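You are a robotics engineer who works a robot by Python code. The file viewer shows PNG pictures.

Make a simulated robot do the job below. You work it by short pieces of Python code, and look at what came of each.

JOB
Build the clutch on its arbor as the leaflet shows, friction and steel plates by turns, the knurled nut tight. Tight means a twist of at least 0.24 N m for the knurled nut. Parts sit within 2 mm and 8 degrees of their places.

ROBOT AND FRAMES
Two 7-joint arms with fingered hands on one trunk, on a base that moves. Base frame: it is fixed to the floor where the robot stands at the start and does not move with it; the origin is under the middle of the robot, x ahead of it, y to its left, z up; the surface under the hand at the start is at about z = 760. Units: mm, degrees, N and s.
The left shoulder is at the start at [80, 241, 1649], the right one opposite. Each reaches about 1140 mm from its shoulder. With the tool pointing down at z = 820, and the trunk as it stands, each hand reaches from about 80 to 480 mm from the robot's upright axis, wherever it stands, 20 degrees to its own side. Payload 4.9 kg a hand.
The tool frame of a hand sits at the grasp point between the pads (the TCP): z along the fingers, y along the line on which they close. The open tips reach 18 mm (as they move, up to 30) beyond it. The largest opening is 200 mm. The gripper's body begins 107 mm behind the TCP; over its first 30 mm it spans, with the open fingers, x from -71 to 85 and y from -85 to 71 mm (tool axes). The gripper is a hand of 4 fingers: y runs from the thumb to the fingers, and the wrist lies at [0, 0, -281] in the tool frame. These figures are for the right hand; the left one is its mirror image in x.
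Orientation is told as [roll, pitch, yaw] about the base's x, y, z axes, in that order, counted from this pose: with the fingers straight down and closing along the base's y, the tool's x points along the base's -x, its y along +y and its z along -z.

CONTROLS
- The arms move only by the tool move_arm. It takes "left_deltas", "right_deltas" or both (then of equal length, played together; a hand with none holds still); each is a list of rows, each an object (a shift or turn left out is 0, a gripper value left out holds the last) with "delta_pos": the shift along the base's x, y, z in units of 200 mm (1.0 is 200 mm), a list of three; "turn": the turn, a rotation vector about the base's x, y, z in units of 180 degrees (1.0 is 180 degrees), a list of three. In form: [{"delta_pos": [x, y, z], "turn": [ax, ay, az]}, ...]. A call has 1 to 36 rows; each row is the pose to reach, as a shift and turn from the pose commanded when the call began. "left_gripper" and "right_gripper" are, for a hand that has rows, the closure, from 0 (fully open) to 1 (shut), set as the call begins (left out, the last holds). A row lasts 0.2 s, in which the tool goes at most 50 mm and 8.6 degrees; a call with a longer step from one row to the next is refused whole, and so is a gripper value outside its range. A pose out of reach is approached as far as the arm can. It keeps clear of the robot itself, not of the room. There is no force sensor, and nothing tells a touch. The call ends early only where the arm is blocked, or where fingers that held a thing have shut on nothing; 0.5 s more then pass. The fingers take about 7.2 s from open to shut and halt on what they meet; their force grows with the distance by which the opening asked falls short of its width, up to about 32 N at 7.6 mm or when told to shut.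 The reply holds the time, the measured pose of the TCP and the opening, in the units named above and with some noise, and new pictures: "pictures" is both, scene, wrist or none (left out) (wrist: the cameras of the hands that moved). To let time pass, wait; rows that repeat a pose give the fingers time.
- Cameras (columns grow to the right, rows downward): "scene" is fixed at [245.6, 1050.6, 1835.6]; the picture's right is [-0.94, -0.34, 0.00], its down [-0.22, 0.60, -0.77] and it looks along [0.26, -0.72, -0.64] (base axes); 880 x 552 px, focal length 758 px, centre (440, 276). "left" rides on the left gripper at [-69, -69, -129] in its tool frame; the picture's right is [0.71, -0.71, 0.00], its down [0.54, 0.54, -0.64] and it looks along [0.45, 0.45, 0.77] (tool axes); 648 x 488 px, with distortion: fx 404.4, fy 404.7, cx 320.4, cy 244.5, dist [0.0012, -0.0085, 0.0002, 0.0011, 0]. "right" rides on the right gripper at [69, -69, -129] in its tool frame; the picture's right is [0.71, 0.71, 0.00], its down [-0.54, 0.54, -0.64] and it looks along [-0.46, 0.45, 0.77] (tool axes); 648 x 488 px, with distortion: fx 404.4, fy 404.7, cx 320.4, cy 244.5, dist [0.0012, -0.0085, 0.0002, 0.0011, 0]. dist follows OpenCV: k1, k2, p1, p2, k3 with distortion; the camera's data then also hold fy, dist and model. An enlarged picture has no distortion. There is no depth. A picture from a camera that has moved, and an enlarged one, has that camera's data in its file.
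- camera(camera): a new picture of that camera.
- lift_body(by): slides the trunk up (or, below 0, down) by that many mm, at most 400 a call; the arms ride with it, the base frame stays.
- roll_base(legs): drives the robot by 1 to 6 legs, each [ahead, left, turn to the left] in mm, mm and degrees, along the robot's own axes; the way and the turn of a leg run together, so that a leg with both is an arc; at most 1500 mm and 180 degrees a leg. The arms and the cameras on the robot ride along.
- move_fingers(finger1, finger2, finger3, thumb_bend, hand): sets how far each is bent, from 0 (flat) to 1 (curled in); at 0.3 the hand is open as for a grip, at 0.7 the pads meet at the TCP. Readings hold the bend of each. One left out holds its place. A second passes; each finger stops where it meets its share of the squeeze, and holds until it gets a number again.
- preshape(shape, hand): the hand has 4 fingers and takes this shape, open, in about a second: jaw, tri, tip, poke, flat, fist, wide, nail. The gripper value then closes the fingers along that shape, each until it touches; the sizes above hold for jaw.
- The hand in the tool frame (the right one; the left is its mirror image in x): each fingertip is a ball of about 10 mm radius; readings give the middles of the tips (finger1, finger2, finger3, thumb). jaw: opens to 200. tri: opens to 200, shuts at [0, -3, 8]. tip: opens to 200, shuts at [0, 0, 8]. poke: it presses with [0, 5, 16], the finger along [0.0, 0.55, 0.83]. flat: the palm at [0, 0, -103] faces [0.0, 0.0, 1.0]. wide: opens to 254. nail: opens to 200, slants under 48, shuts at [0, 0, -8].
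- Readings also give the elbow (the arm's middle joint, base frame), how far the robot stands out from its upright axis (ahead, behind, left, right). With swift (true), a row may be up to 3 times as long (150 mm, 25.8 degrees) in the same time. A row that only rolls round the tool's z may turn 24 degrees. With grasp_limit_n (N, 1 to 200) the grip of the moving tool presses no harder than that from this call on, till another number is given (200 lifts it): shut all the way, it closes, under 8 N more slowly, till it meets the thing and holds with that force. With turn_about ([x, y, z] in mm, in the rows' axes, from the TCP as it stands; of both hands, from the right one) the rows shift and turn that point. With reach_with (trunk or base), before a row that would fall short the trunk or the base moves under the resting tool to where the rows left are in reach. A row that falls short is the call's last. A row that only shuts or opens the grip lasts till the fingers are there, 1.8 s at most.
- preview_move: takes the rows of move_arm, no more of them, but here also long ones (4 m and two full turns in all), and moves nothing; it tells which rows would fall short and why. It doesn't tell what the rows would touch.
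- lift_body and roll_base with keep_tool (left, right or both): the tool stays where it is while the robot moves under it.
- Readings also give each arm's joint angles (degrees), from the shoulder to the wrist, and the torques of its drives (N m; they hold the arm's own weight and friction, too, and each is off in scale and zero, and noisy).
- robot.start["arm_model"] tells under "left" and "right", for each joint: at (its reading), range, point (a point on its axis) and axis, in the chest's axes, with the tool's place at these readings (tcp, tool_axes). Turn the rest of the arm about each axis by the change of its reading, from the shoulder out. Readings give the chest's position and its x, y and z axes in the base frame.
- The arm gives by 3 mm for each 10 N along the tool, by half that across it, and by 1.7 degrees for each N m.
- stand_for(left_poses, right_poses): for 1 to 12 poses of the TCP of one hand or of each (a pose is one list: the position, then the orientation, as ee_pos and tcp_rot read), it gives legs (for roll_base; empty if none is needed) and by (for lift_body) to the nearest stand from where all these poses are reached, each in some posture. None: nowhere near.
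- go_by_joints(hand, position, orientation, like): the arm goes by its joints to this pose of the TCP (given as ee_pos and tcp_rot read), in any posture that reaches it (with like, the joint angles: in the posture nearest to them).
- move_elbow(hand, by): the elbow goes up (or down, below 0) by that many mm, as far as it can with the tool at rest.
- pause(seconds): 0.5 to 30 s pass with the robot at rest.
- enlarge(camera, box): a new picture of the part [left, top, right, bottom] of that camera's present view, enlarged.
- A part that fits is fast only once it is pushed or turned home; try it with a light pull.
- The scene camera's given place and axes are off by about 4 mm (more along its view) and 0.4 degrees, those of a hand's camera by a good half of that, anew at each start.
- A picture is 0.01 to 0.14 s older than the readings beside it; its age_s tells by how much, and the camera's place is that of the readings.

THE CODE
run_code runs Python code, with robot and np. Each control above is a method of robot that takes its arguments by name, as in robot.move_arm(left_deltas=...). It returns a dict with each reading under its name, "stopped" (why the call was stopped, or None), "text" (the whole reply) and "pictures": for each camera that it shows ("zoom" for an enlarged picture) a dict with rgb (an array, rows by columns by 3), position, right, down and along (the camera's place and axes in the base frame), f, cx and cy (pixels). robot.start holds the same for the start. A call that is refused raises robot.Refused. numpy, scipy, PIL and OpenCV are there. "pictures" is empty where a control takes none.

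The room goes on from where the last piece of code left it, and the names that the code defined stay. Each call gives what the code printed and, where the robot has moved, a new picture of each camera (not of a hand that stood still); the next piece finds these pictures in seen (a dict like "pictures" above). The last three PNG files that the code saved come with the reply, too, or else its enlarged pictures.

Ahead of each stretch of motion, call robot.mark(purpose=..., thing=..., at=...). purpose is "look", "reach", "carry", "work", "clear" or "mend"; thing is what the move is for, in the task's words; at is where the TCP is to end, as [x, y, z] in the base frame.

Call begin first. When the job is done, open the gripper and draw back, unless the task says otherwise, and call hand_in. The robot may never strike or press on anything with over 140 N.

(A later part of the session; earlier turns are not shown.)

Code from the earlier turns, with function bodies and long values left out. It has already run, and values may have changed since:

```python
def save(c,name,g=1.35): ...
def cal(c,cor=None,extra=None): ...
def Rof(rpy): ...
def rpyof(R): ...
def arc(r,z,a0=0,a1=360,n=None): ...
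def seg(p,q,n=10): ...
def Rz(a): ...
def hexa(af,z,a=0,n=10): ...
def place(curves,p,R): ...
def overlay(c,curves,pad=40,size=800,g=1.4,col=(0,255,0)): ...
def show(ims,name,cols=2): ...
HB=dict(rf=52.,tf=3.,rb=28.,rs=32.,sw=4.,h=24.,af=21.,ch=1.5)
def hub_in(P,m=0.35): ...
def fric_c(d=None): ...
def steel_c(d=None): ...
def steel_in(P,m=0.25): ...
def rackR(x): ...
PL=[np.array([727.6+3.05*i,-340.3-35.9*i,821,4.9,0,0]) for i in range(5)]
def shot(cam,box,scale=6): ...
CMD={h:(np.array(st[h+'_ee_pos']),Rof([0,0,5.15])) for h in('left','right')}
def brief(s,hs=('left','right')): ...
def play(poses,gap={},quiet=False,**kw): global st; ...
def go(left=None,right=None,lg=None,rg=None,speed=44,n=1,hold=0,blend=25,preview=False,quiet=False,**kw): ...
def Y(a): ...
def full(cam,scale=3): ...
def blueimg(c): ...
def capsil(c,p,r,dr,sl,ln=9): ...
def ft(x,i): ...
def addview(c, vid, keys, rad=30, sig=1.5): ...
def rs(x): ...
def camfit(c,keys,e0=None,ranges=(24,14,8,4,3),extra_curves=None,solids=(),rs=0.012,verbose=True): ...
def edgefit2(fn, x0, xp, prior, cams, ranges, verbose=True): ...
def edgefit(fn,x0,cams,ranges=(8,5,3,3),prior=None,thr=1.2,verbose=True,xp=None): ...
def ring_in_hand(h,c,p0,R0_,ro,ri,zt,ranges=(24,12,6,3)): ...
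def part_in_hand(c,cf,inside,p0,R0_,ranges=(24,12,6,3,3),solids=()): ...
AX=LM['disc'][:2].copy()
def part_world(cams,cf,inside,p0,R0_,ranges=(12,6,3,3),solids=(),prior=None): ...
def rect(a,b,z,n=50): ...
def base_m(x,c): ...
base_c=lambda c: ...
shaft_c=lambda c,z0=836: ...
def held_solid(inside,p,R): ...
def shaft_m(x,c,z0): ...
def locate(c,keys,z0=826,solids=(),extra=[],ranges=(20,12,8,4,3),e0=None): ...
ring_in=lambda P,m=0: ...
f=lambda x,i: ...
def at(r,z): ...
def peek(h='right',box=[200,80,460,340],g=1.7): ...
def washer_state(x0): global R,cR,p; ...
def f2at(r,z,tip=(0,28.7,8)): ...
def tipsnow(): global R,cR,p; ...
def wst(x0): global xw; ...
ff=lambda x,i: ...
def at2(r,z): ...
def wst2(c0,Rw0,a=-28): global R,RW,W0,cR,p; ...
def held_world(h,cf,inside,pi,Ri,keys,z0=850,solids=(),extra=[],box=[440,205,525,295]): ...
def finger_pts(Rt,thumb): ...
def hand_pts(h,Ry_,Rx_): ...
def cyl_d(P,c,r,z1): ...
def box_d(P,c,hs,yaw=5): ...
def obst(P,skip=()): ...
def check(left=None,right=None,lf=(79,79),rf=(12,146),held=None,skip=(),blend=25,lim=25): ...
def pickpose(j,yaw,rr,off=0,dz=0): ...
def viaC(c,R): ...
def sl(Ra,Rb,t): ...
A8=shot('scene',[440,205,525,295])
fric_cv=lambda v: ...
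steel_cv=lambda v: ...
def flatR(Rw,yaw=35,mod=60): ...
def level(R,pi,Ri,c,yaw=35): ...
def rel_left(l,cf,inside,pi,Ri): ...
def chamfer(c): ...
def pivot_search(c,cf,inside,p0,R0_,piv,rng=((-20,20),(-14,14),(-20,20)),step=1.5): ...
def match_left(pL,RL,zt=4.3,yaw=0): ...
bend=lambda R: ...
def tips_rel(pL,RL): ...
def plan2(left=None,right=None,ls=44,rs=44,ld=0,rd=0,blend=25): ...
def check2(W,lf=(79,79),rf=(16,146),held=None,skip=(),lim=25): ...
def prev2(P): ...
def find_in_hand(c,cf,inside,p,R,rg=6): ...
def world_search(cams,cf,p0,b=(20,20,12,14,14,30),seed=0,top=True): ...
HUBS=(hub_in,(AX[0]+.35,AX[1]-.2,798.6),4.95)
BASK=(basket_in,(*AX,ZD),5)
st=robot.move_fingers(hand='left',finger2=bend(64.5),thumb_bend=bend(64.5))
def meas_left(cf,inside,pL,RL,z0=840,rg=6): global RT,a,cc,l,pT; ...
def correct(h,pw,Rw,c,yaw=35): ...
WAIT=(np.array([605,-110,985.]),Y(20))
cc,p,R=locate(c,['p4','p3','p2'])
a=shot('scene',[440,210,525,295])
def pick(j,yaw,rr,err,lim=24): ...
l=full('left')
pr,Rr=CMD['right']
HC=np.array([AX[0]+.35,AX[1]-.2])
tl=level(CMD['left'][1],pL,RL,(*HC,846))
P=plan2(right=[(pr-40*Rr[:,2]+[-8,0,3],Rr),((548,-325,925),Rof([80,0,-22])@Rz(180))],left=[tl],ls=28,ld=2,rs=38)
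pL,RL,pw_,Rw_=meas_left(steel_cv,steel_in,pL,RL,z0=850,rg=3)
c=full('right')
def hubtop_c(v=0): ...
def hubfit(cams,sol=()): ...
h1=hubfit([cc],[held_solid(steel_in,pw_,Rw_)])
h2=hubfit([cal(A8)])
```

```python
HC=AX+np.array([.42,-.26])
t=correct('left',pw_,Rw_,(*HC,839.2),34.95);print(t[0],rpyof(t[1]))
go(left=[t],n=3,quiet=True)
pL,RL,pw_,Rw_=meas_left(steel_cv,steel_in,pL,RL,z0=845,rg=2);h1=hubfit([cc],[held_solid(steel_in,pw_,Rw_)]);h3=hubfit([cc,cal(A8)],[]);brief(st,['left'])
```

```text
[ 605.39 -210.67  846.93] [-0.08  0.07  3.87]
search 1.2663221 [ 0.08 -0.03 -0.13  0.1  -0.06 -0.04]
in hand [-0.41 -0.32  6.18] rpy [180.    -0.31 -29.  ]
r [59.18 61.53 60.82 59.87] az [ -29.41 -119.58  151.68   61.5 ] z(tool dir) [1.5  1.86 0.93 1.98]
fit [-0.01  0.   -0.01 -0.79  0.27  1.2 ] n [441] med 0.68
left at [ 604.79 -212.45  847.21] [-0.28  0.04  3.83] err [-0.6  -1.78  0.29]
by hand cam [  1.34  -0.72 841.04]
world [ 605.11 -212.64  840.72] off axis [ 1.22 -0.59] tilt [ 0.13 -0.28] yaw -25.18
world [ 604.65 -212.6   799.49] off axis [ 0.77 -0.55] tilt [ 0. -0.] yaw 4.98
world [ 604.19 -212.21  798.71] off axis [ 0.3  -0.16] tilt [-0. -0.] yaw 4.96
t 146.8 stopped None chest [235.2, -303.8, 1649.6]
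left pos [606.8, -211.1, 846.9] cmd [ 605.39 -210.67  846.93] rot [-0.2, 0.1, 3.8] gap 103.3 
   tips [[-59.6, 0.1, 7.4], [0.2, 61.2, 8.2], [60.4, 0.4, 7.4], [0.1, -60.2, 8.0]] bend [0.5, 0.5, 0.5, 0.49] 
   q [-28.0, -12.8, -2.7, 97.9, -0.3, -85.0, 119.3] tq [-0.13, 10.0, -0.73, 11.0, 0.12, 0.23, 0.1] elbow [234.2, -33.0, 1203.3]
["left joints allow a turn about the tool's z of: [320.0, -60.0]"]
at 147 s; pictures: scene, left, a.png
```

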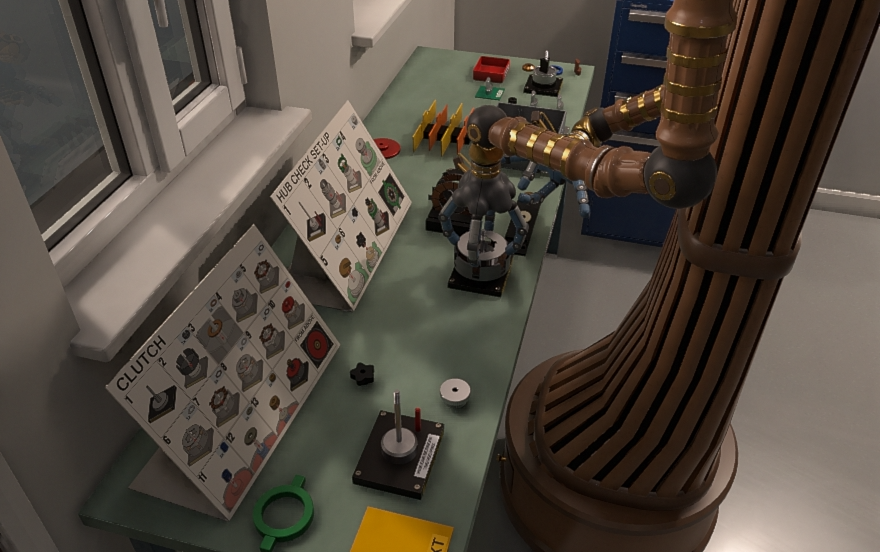

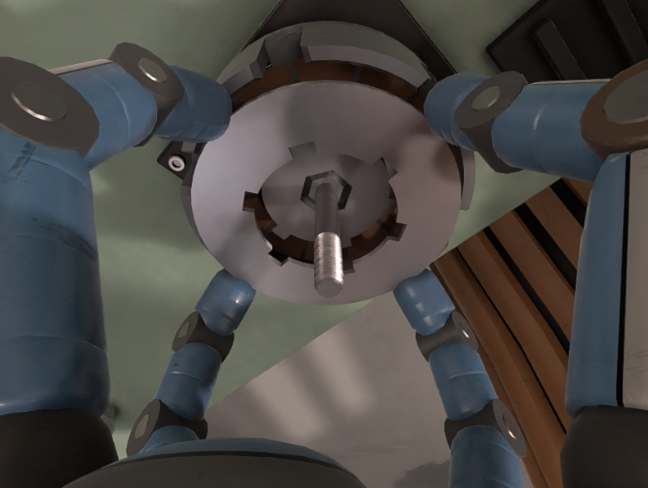

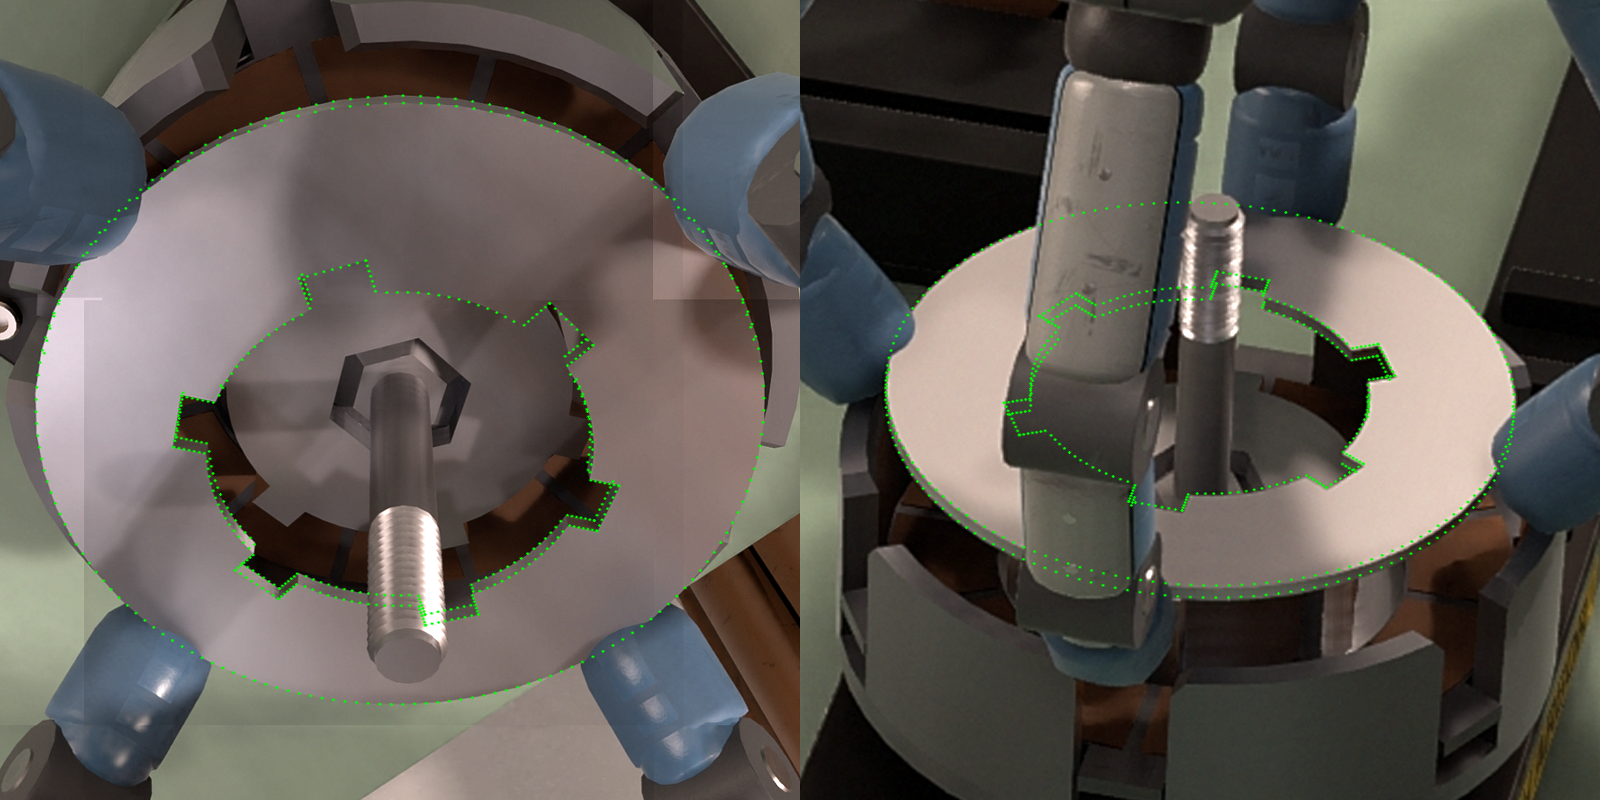

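```python
p,R=CMD['left'];go(left=[(p+[*(HC-pw_[:2]),-2],R)],n=2,quiet=True)
pL,RL,pw_,Rw_=meas_left(steel_cv,steel_in,pL,RL,z0=843,rg=2);brief(st,['left'])
```

```text
search 1.3627504 [ 0.02  0.21 -0.1  -0.09 -0.05  0.05]
in hand [-0.54 -0.43  6.13] rpy [179.97  -0.24 -28.98]
r [60.26 60.84 59.95 61.56] az [ -28.54 -118.93  150.38   61.43] z(tool dir) [1.28 2.32 0.87 1.22]
fit [-0.    0.   -0.01  0.85 -0.2   1.83] n [442] med 0.65
left at [ 604.76 -211.98  847.18] [-0.31  0.02  3.75] err [ 0.16 -1.64  2.26]
by hand cam [  1.44  -0.36 841.05]
world [ 605.2  -212.27  840.72] off axis [ 1.32 -0.22] tilt [ 0.04 -0.3 ] yaw -25.25
t 147.4 stopped None chest [235.1, -304.0, 1649.6]
left pos [605.4, -211.3, 846.4] cmd [ 604.59 -210.34  844.93] rot [-0.3, 0.0, 3.8] gap 103.0 
   tips [[-60.8, -0.9, 7.2], [-0.6, 60.4, 8.6], [59.4, -1.1, 7.2], [-0.1, -62.0, 7.2]] bend [0.5, 0.5, 0.5, 0.49] 
   q [-27.9, -12.9, -2.6, 97.9, -0.3, -84.9, 119.2] tq [0.01, 6.71, -0.37, 9.27, -0.19, -0.1, 0.13] elbow [234.2, -33.0, 1203.3]
["left joints allow a turn about the tool's z of: [320.0, -60.0]"]
at 147 s; pictures: scene, a.png
```

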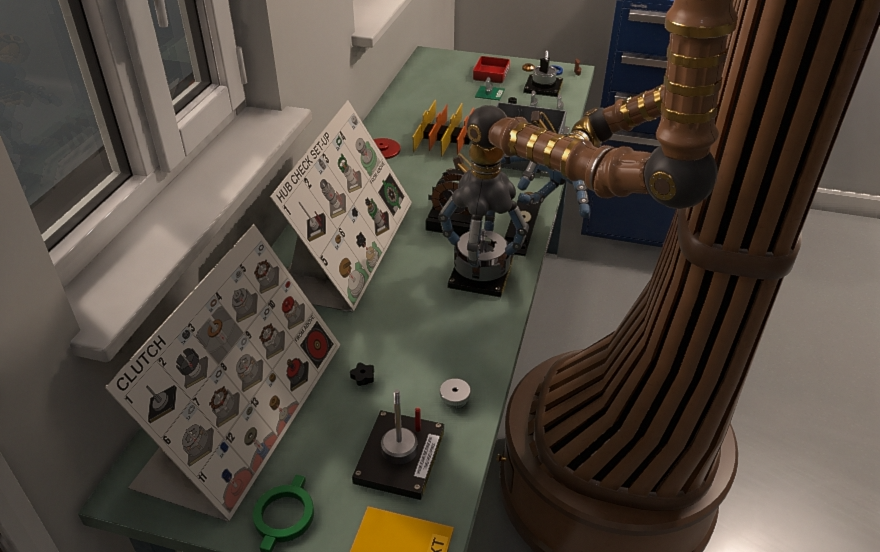

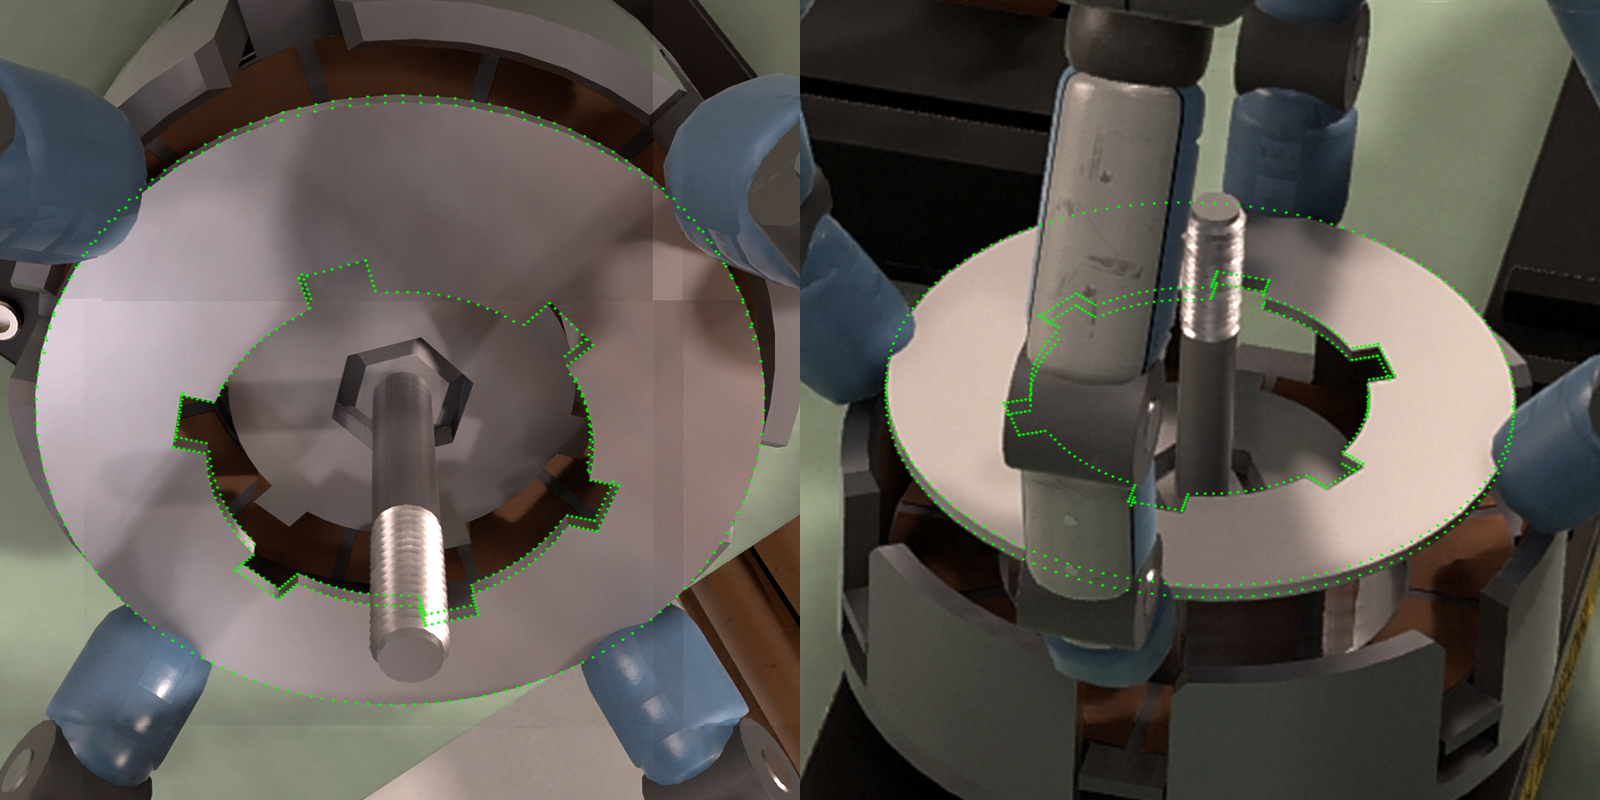

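```python
p,R=CMD['left'];go(left=[((p[0]+.1,p[1],848.9),R)],n=2,quiet=True)
pL,RL,pw_,Rw_=meas_left(steel_cv,steel_in,pL,RL,z0=843,rg=2);brief(st,['left'])
```

```text
search 1.2814152 [-0.08  0.12  0.41 -0.17 -0.13  0.06]
in hand [-0.67 -0.53  6.24] rpy [179.92  -0.1  -29.22]
r [59.33 60.94 59.87 61.47] az [ -28.58 -119.29  150.52   61.31] z(tool dir) [1.71 2.23 0.91 1.09]
fit [-0.01  0.   -0.01  0.74  0.94  1.34] n [423] med 0.68
left at [ 603.63 -211.22  849.95] [-0.23  0.15  3.86] err [-1.06 -0.88  1.05]
by hand cam [  0.43   0.33 843.71]
world [ 604.19 -211.56  843.34] off axis [0.3  0.49] tilt [-0.28 -0.19] yaw -25.35
t 148.6 stopped None chest [235.5, -303.6, 1649.5]
left pos [603.3, -211.6, 849.3] cmd [ 604.69 -210.34  848.9 ] rot [-0.2, 0.1, 3.8] gap 102.9 
   tips [[-60.0, -1.2, 7.9], [-0.6, 60.4, 8.6], [59.2, -0.8, 7.2], [-0.1, -62.0, 7.2]] bend [0.5, 0.5, 0.5, 0.49] 
   q [-27.9, -13.1, -2.7, 98.5, -0.4, -85.4, 119.3] tq [-0.64, 10.21, -1.44, 12.74, 0.21, 0.32, 0.18] elbow [235.4, -34.3, 1205.3]
["left joints allow a turn about the tool's z of: [320.0, -60.0]"]
at 149 s; pictures: scene, a.png
```

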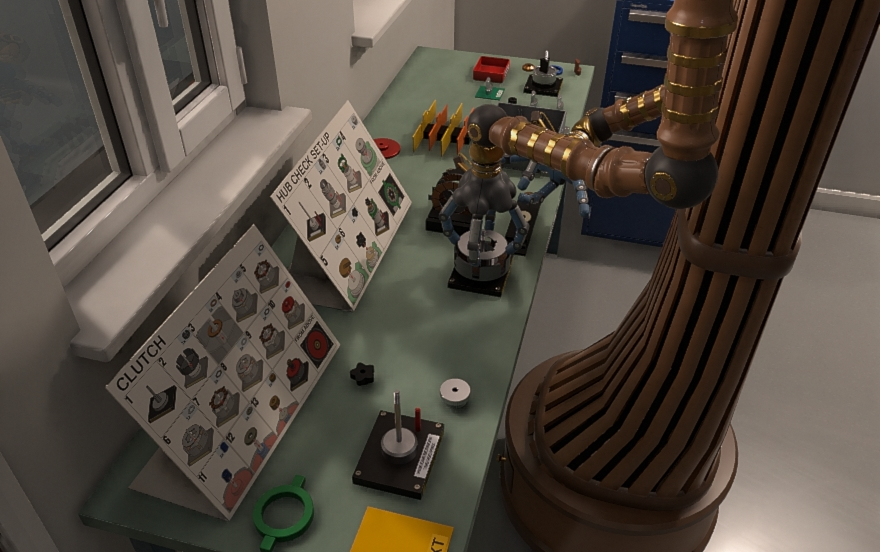

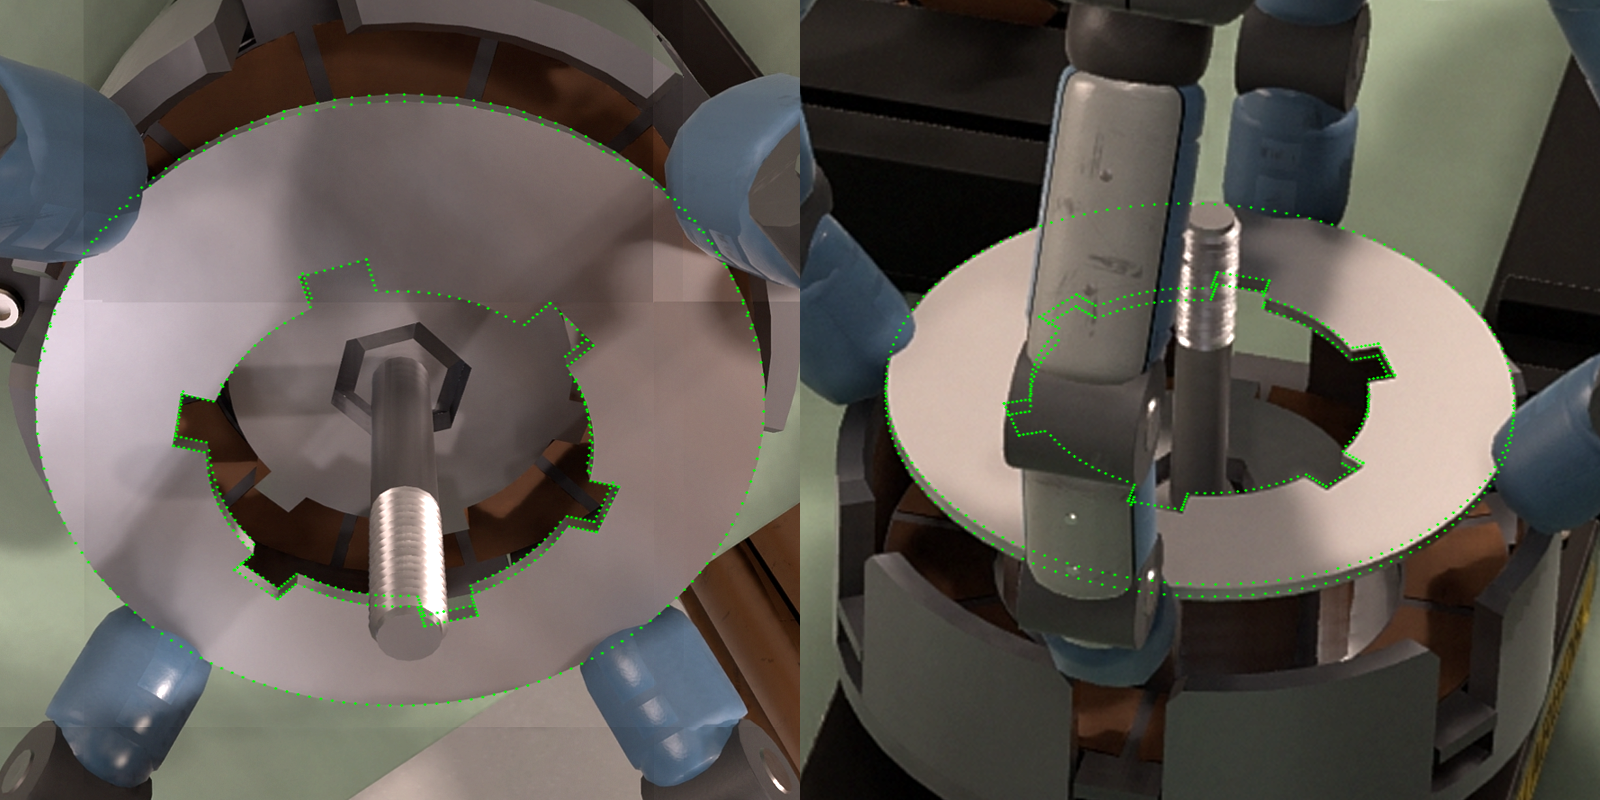

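```python
p,R=CMD['left'];go(left=[(p+[0.05,-.7,-.8],Rz(.25)@R)],n=1,quiet=True)
pL,RL,pw_,Rw_=meas_left(steel_cv,steel_in,pL,RL,z0=843,rg=2);brief(st,['left'])
```

```text
search 1.308964 [-0.05 -0.08  0.08  0.   -0.02 -0.01]
in hand [-0.67 -0.54  6.23] rpy [179.92  -0.11 -29.23]
r [59.33 60.94 59.87 61.47] az [ -28.59 -119.3   150.52   61.31] z(tool dir) [1.73 2.23 0.91 1.11]
fit [-0.    0.   -0.01 -1.63  0.59  0.82] n [439] med 0.69
left at [ 604.01 -212.27  847.74] [-0.24  0.09  3.85] err [-0.73 -1.23 -0.36]
by hand cam [  0.82  -0.73 841.51]
world [ 604.62 -212.68  841.26] off axis [ 0.73 -0.63] tilt [-0.11 -0.29] yaw -25.36
t 149.3 stopped None chest [235.6, -303.7, 1649.5]
left pos [605.3, -212.4, 849.0] cmd [ 604.74 -211.04  848.1 ] rot [-0.2, 0.1, 3.8] gap 102.9 
   tips [[-60.0, -1.2, 7.9], [-0.6, 60.4, 8.6], [59.2, -0.8, 7.2], [-0.1, -62.0, 7.2]] bend [0.5, 0.5, 0.5, 0.49] 
   q [-27.9, -12.9, -2.8, 98.1, -0.4, -85.2, 119.3] tq [-0.51, 9.62, -1.25, 12.31, 0.15, 0.18, 0.1] elbow [238.5, -34.4, 1204.9]
["left joints allow a turn about the tool's z of: [320.0, -50.0]"]
at 149 s; pictures: scene, a.png
```

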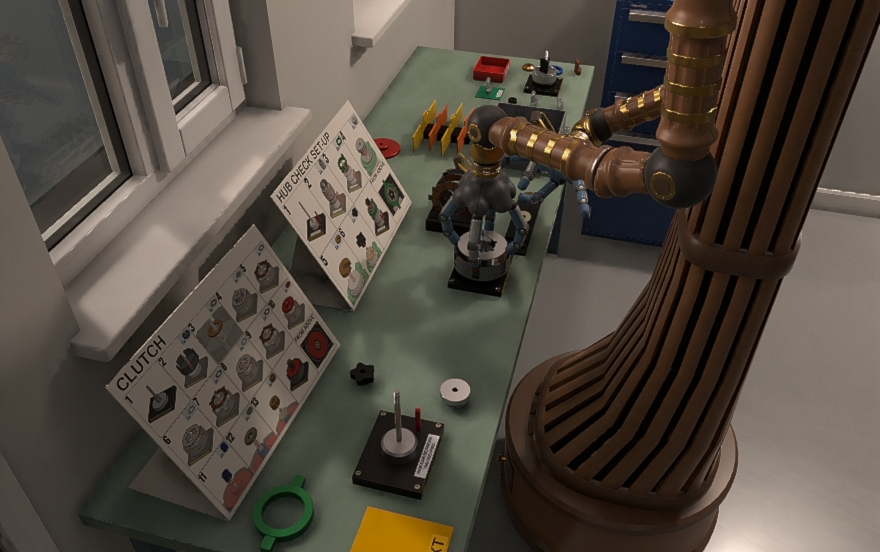

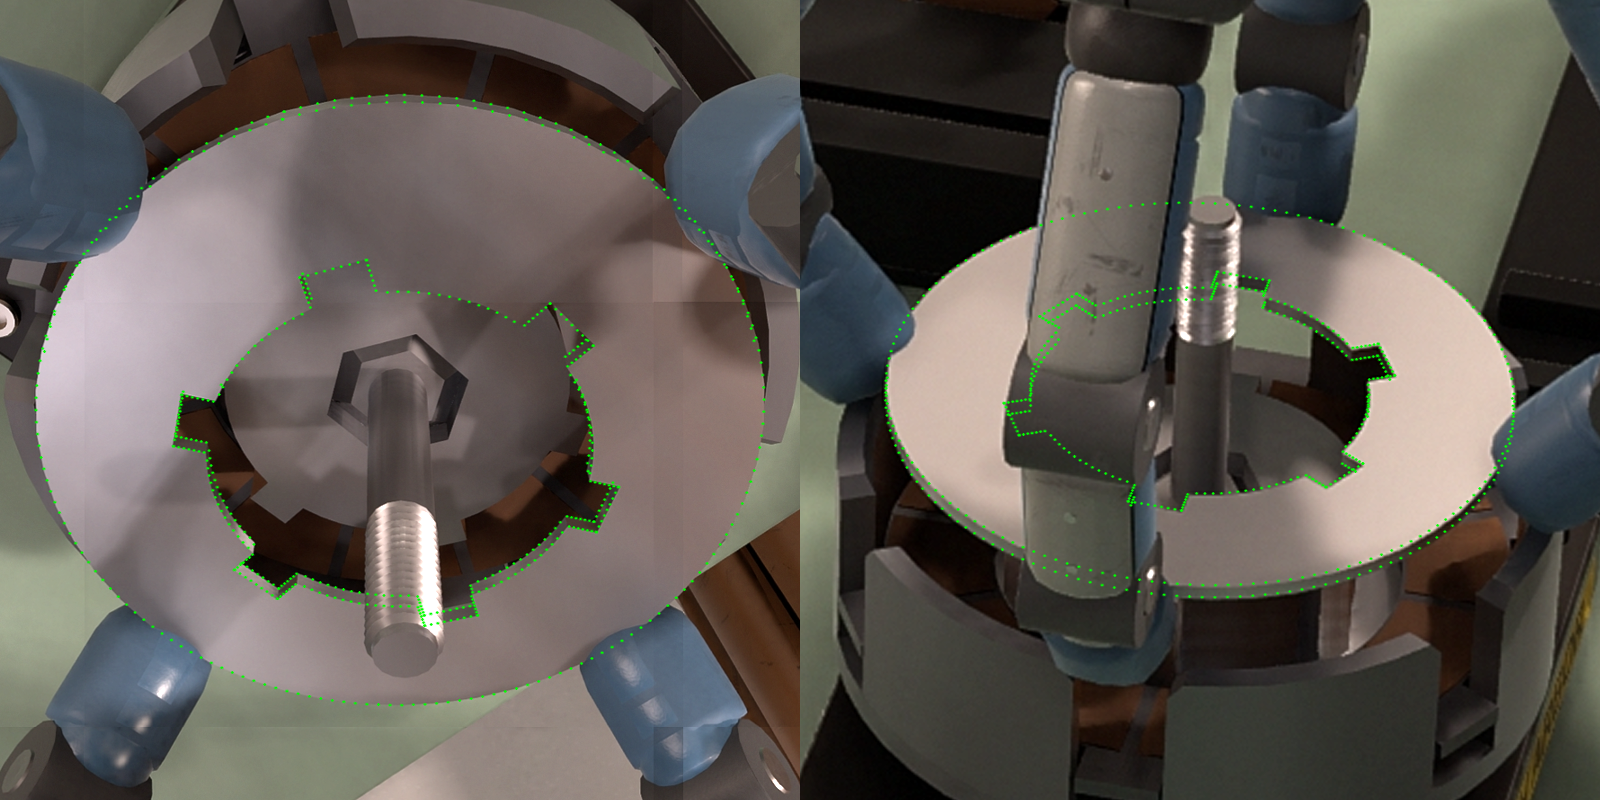

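```python
robot.mark(purpose='clear',thing='steel plate',at=[float(v) for v in CMD['left'][0]])
go(left=[CMD['left']],lg=114,quiet=True)
def meas_free(cf,inside,z=818,b=(5,5,14,14,14,30),z0=830):
    global l,a,cc,pT,RT
    l=full('left');a=shot('scene',[440,210,525,295])
    cc,pT,RT=locate(l,['bask'],z0=z0)
    q=world_search([cc,cal(a)],cf,np.array([*AX,z]),b=b)
    pw,Rw,ims=part_world([cc,cal(a)],cf,inside,*q,solids=[BASK,HUBS]);show(ims,'a.png');return pw,Rw
pw_,Rw_=meas_free(steel_cv,steel_in)
```

```text
fit [-0.01 -0.01 -0.   -0.12  0.8   0.91] n [757] med 0.68
left at [ 603.36 -211.78  847.85] [-0.27  0.05  3.82] err [-1.39 -0.74 -0.25]
search 2.095271823432292 [  0.69  -0.48  -4.29  11.92   3.34 -25.4 ]
world [ 604.45 -212.4   812.83] off axis [ 0.56 -0.35] tilt [  2.97 -10.24] yaw -24.88
at 150 s; pictures: scene, left, a.png
```

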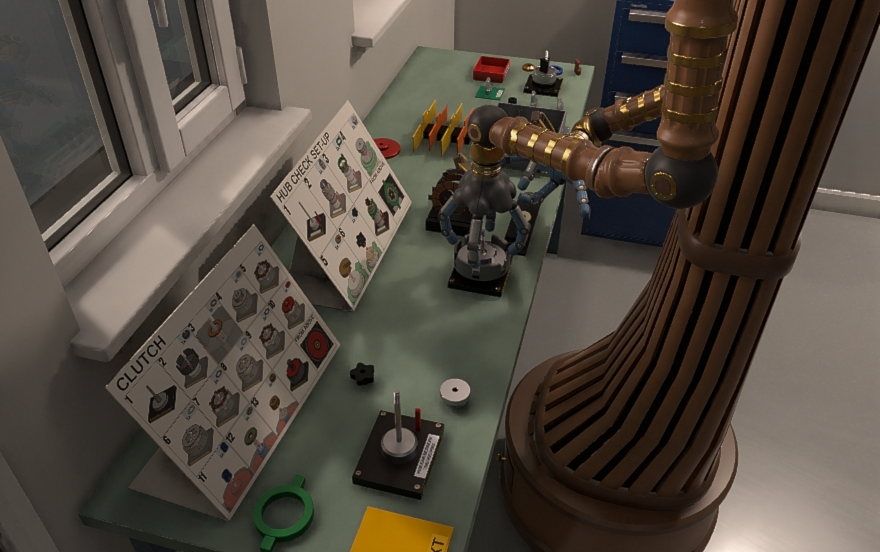

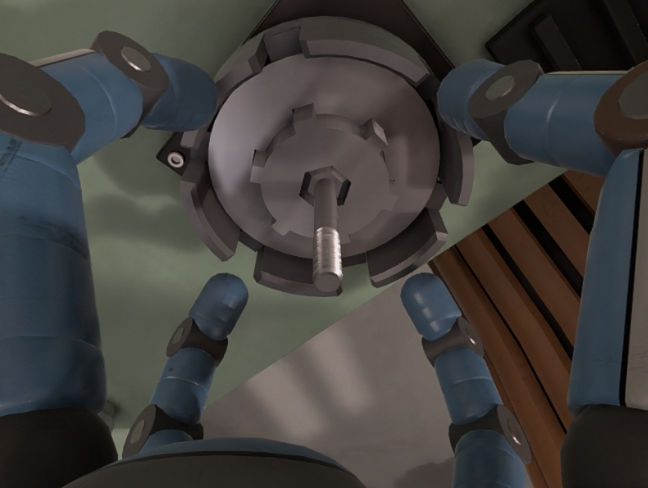

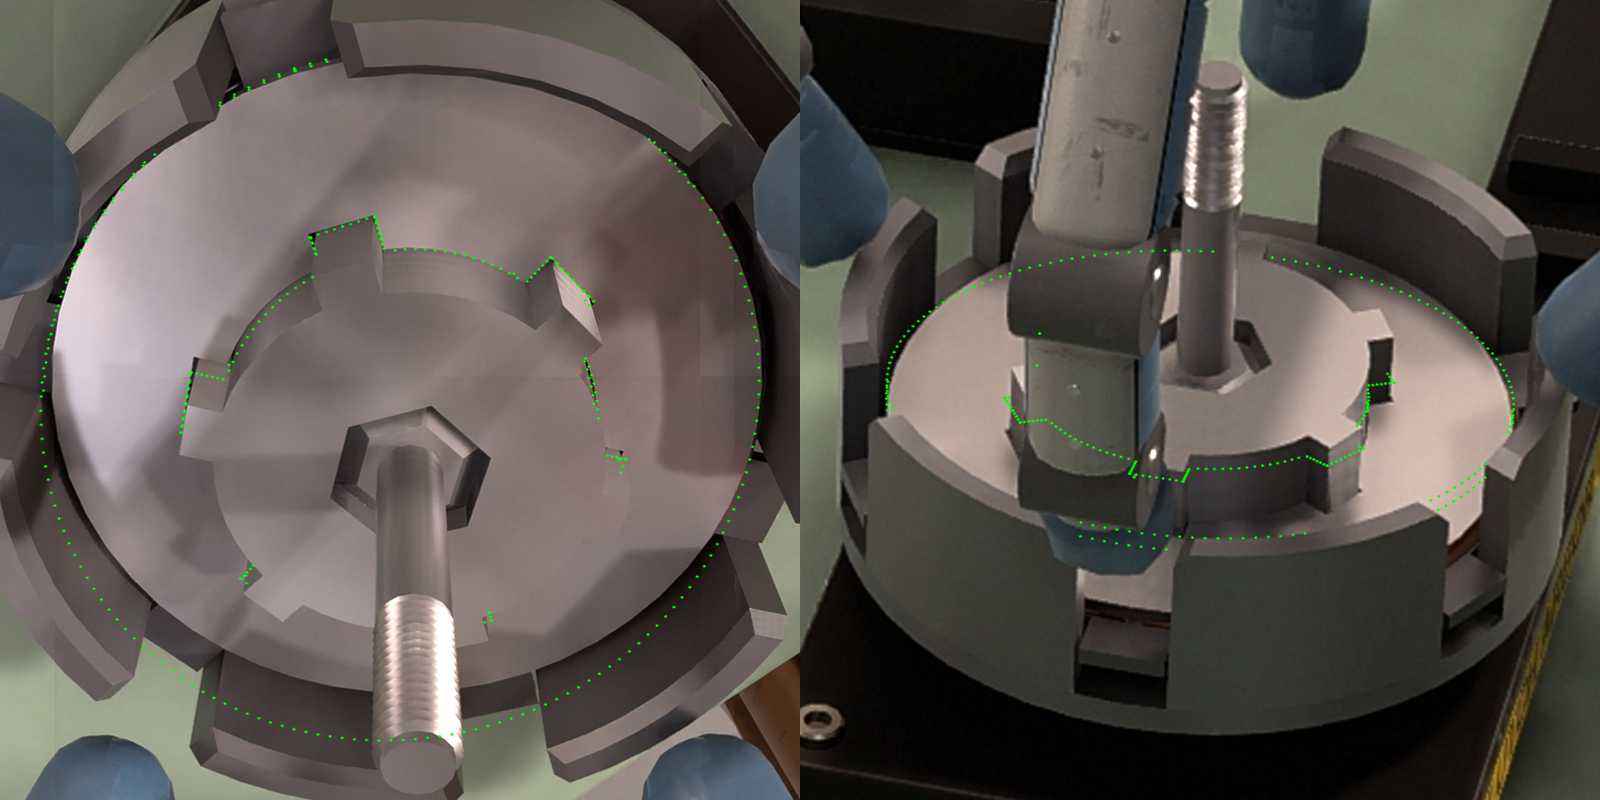

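```python
pw_,Rw_,ims=part_world([cc,cal(a)],steel_cv,steel_in,np.array([*HC,808]),Rz(35),solids=[BASK,HUBS]);show(ims,'a.png')
p,R=CMD['left'];wl=[(p+[0,0,60],Y(15)),(WAIT[0]+[0,10,0],Y(35))]
Ra=CMD['right'][1]
wr=[((600,-410,975),sl(Ra,Y(-90),.65)),((690,-400,970),Y(-40)),(pickpose(1,5,44.5,3.5,55)),pickpose(1,5,44.5,3.5,26)]
P=plan2(right=wr,left=wl,ld=0,ls=35);check2(P,lf=(80,80));prev2(P)
wr2=[((590,-400,985),sl(Ra,Y(5),.3)),((690,-390,985),sl(Ra,Y(5),.75)),(pickpose(1,5,44.5,3.5,55)),pickpose(1,5,44.5,3.5,26)]
P2=plan2(right=wr2,left=wl,ld=0,ls=35);check2(P2,lf=(80,80));prev2(P2);print([rpyof(w[1]) for w in wr2])
```

```text
world [ 604.34 -212.13  807.75] off axis [ 0.45 -0.08] tilt [ 0.11 -0.08] yaw 35.13
36 rows {'left-basket': (21.5, 0), 'right-p1': (9.6, 35), 'right-p2': (17.0, 35)}
right hand would fall short: row 29, 30, 31, 32, 33, 34, 35, 36 (row 29: the arm would meet the robot's body; short by 0.0 mm and 26.0 degrees; another posture of the arm reaches the last pose; with reach_with the robot looks for a place from which the rows are in reach)
left fingertips at the last pose, as now bent (base frame): [[659.0, -63.0, 977.0], [567.0, -47.0, 976.0], [550.0, -139.0, 976.0], [642.0, -155.0, 977.0]]
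right fingertips at the last pose, as now bent (base frame): [[583.0, -385.0, 913.0], [726.0, -355.0, 892.0], [873.0, -360.0, 913.0], [730.0, -389.0, 892.0]]
27 rows {'left-basket': (21.5, 0), 'right-p1': (9.6, 26), 'right-p2': (17.0, 26)}
right hand would fall short: row 17, 18, 19, 20, 21, 22, 23, 24, 25, 26, 27 (row 17: joint 5 at its end (1 is at the shoulder); short by 7.0 mm and 6.0 degrees; another posture of the arm reaches the last pose; with reach_with the robot looks for a place from which the rows are in reach)
left fingertips at the last pose, as now bent (base frame): [[659.0, -63.0, 977.0], [567.0, -47.0, 976.0], [550.0, -139.0, 976.0], [642.0, -155.0, 977.0]]
right fingertips at the last pose, as now bent (base frame): [[583.0, -385.0, 913.0], [726.0, -355.0, 892.0], [873.0, -360.0, 913.0], [730.0, -389.0, 892.0]]
[array([-62.5 , -25.65, 116.88]), array([-13.09, -22.35,  38.29]), array([0., 0., 5.]), array([0., 0., 5.])]
at 150 s; pictures: scene, a.png
```

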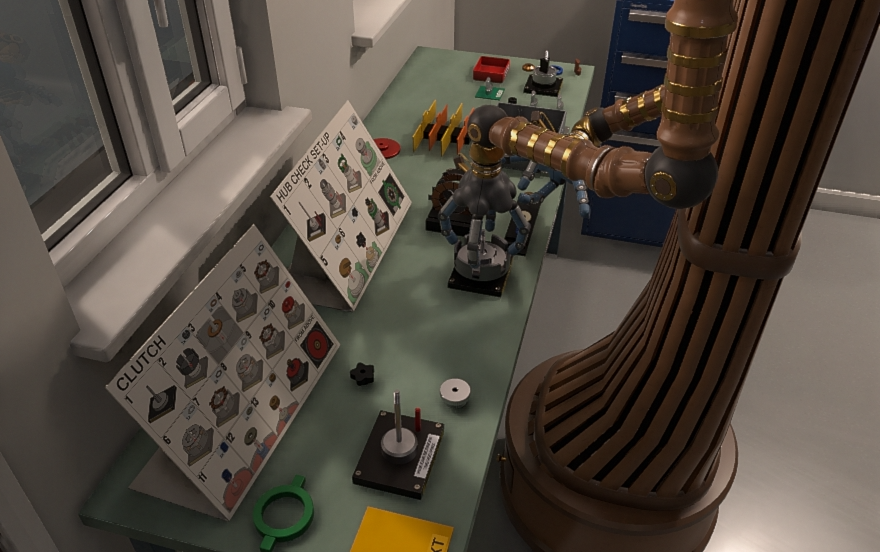

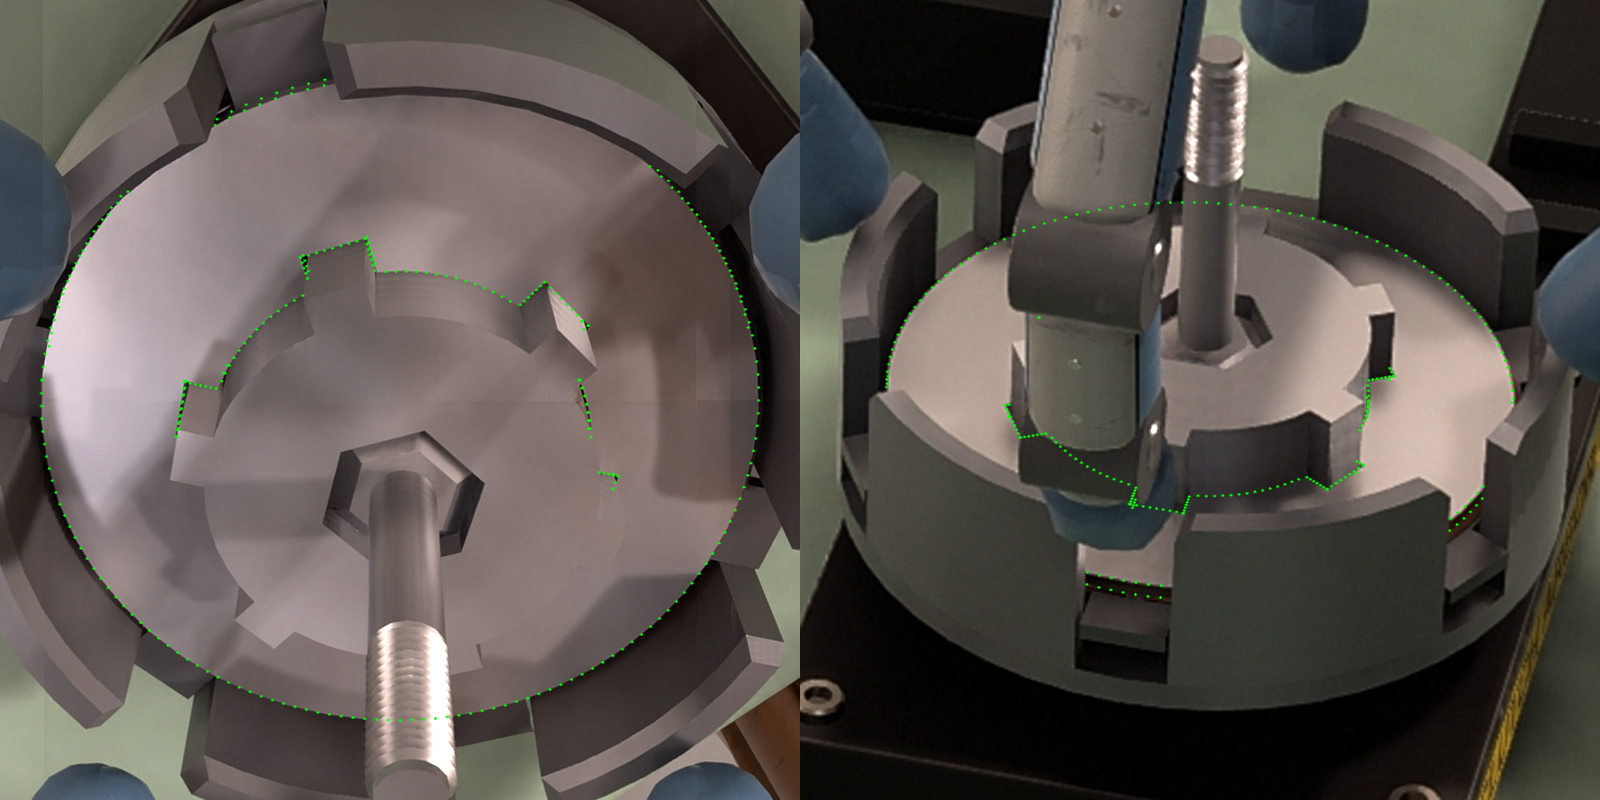

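```python
wr=[((600,-410,975),sl(Ra,Y(-100),.65)),((690,-400,970),Y(-50)),(pickpose(1,5,44.5,3.5,55)),pickpose(1,5,44.5,3.5,26)]
for w in [(605,-100,985),(595,-75,975),(585,-50,965)]:
    wl=[(p+[0,0,60],Y(15)),(w,Y(35))]
    P=plan2(right=wr,left=wl,ld=0,ls=35,rs=48);check2(P,lf=(80,80),lim=70);prev2(P)
```

```text
34 rows {'left-basket': (21.5, 0), 'left-shaft': (52.4, 3), 'right-p1': (9.6, 33), 'right-p2': (17.0, 33), 'hands': (42.6, 0), 'right-leaflet': (46.5, 33), 'right-p3': (49.2, 33)}
right hand would fall short: row 27, 28, 29, 30, 31, 32, 33, 34 (row 27: the arm would meet the robot's body; short by 3.0 mm and 106.0 degrees; another posture of the arm reaches the last pose; with reach_with the robot looks for a place from which the rows are in reach)
left fingertips at the last pose, as now bent (base frame): [[659.0, -63.0, 977.0], [567.0, -47.0, 976.0], [550.0, -139.0, 976.0], [642.0, -155.0, 977.0]]
right fingertips at the last pose, as now bent (base frame): [[583.0, -385.0, 913.0], [726.0, -355.0, 892.0], [873.0, -360.0, 913.0], [730.0, -389.0, 892.0]]
34 rows {'left-basket': (20.0, 0), 'left-shaft': (44.3, 3), 'right-p1': (9.6, 33), 'right-p2': (17.0, 33), 'hands': (42.4, 0), 'right-leaflet': (46.5, 33), 'right-p3': (49.2, 33)}
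right hand would fall short: row 27, 28, 29, 30, 31, 32, 33, 34 (row 27: the arm would meet the robot's body; short by 3.0 mm and 106.0 degrees; another posture of the arm reaches the last pose; with reach_with the robot looks for a place from which the rows are in reach)
left fingertips at the last pose, as now bent (base frame): [[649.0, -38.0, 967.0], [557.0, -22.0, 966.0], [540.0, -114.0, 966.0], [632.0, -130.0, 967.0]]
right fingertips at the last pose, as now bent (base frame): [[583.0, -385.0, 913.0], [726.0, -355.0, 892.0], [873.0, -360.0, 913.0], [730.0, -389.0, 892.0]]
34 rows {'left-basket': (19.0, 0), 'left-shaft': (36.9, 4), 'right-p1': (9.6, 33), 'right-p2': (17.0, 33), 'hands': (42.3, 0), 'right-leaflet': (46.5, 33), 'right-p3': (49.2, 33)}
right hand would fall short: row 27, 28, 29, 30, 31, 32, 33, 34 (row 27: the arm would meet the robot's body; short by 3.0 mm and 106.0 degrees; another posture of the arm reaches the last pose; with reach_with the robot looks for a place from which the rows are in reach)
left fingertips at the last pose, as now bent (base frame): [[639.0, -13.0, 957.0], [547.0, 3.0, 956.0], [530.0, -89.0, 956.0], [622.0, -105.0, 957.0]]
right fingertips at the last pose, as now bent (base frame): [[583.0, -385.0, 913.0], [726.0, -355.0, 892.0], [873.0, -360.0, 913.0], [730.0, -389.0, 892.0]]
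at 150 s; pictures: scene
```

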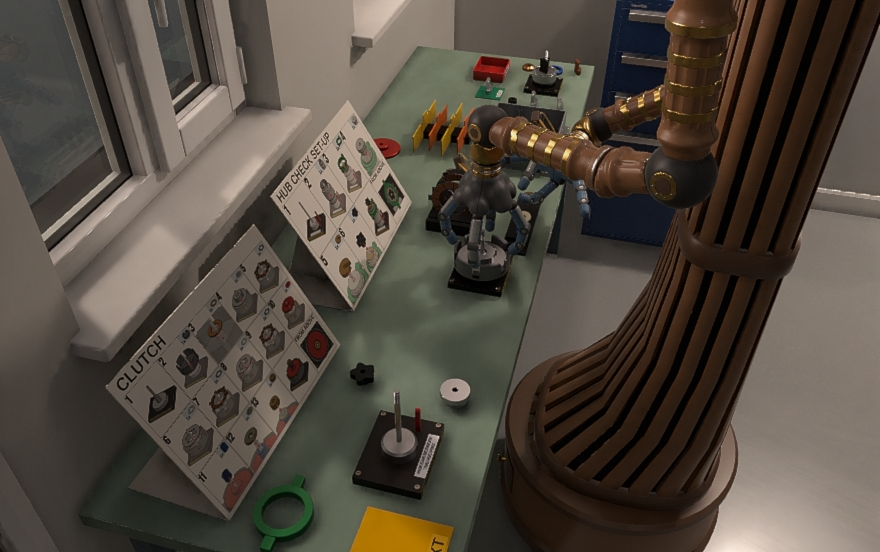

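```python
robot.mark(purpose='reach',thing='friction plate',at=[float(v) for v in pickpose(1,5,44.5,.5,0)[0]])
wl=[(p+[0,0,60],Y(15)),((598,-80,980),Y(35))]
P=plan2(right=wr[:1],left=wl,ld=0,ls=35,rs=48);check2(P,lf=(80,80),lim=50)
play(P,{'left':138})
P=plan2(right=wr[1:],rs=48);check2(P,lf=(80,80),lim=50);prev2(P)
```

```text
12 rows {'left-basket': (19.8, 0), 'right-p1': (49.1, 0), 'hands': (42.3, 0), 'left-shaft': (46.6, 3)}
t 153.3 stopped None chest [236.8, -303.0, 1649.8]
left pos [599.7, -83.5, 982.0] cmd [598. -80. 980.] rot [0.1, 0.1, 34.9] gap 136.6 
   tips [[-77.9, -0.1, 8.1], [-0.5, 77.8, 7.8], [77.9, 0.0, 8.4], [0.6, -79.3, 8.2]] bend [0.43, 0.43, 0.43, 0.43] 
   q [-19.8, -19.0, 7.0, 121.4, 2.3, -102.6, 133.4] tq [-0.42, 7.11, -0.65, 11.9, 0.19, 0.22, 0.11] elbow [190.7, -24.3, 1216.5]
right pos [600.7, -409.6, 975.5] cmd [ 600. -410.  975.] rot [-26.0, 17.5, -133.9] gap 14.5 
   tips [[145.5, -0.5, -13.5], [0.6, 16.9, 8.1], [-144.9, 0.0, -12.8], [0.4, -16.5, 8.2]] bend [0.0, 0.67, 0.0, 0.67] 
   q [-19.5, -21.7, 18.6, 116.0, 37.9, -97.8, 51.3] tq [0.92, 2.53, 0.29, 12.01, 0.67, -0.01, -0.11] elbow [222.9, -600.2, 1222.2]
["left joints allow a turn about the tool's z of: [360.0, -50.0]", "right joints allow a turn about the tool's z of: [130.0, -270.0]"]
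22 rows {'right-p1': (9.6, 21), 'right-p2': (17.0, 21), 'right-leaflet': (46.5, 21), 'right-p3': (49.2, 21)}
every row is in reach
right fingertips at the last pose, as now bent (base frame): [[583.0, -385.0, 913.0], [726.0, -355.0, 892.0], [873.0, -360.0, 913.0], [730.0, -389.0, 892.0]]
at 153 s; pictures: scene, right, left
```

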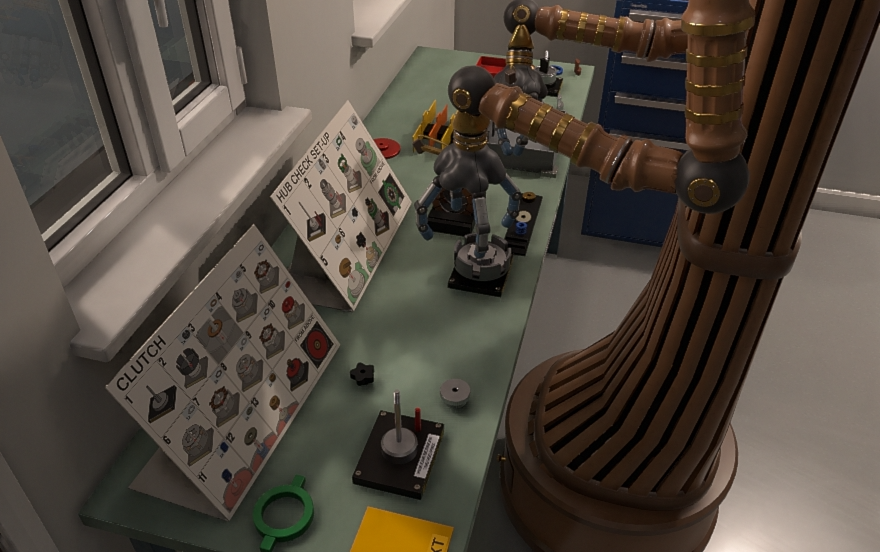

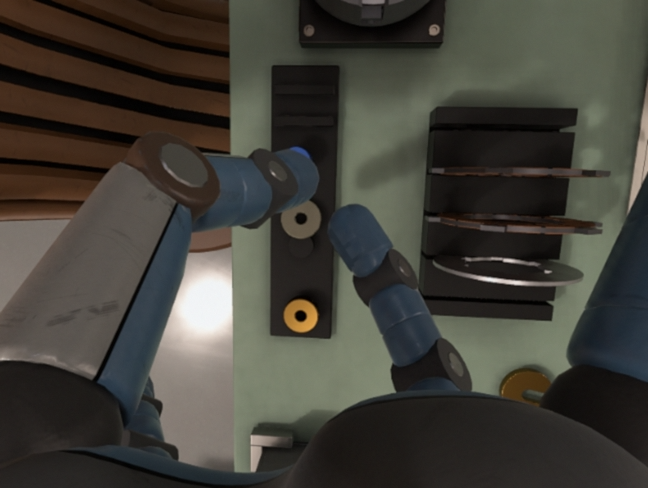

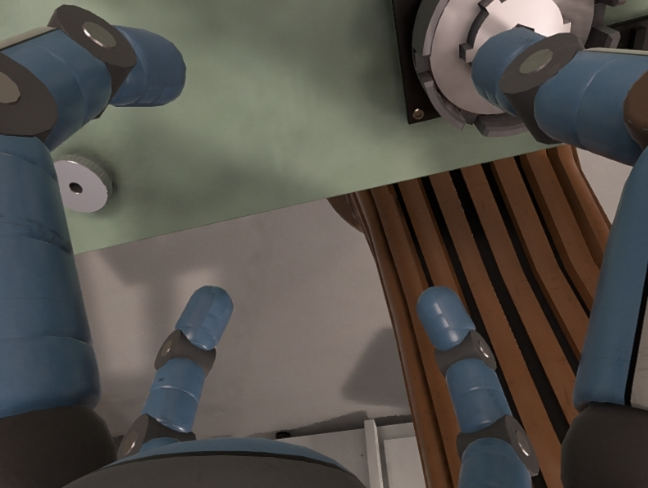

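```python
TRAY1=full('right')
play(P,quiet=True)
c=full('right');cc,p,R=locate(c,['p1','p2','p3']);err=p-CMD['right'][0]
cs=sum([place(steel_c() if j>2 else fric_c(),PL[j][:3],rackR(PL[j])) for j in(1,2)],[])
show([overlay(cc,cs,size=1000)],'a.png',1)
```

```text
fit [-0.03 -0.   -0.02 -0.8  -1.    0.55] n [755] med 0.71
right at [ 727.4  -371.61  901.25] [-0.2   0.22  4.73] err [-0.75  0.66  0.65]
at 159 s; pictures: scene, right, a.png
```

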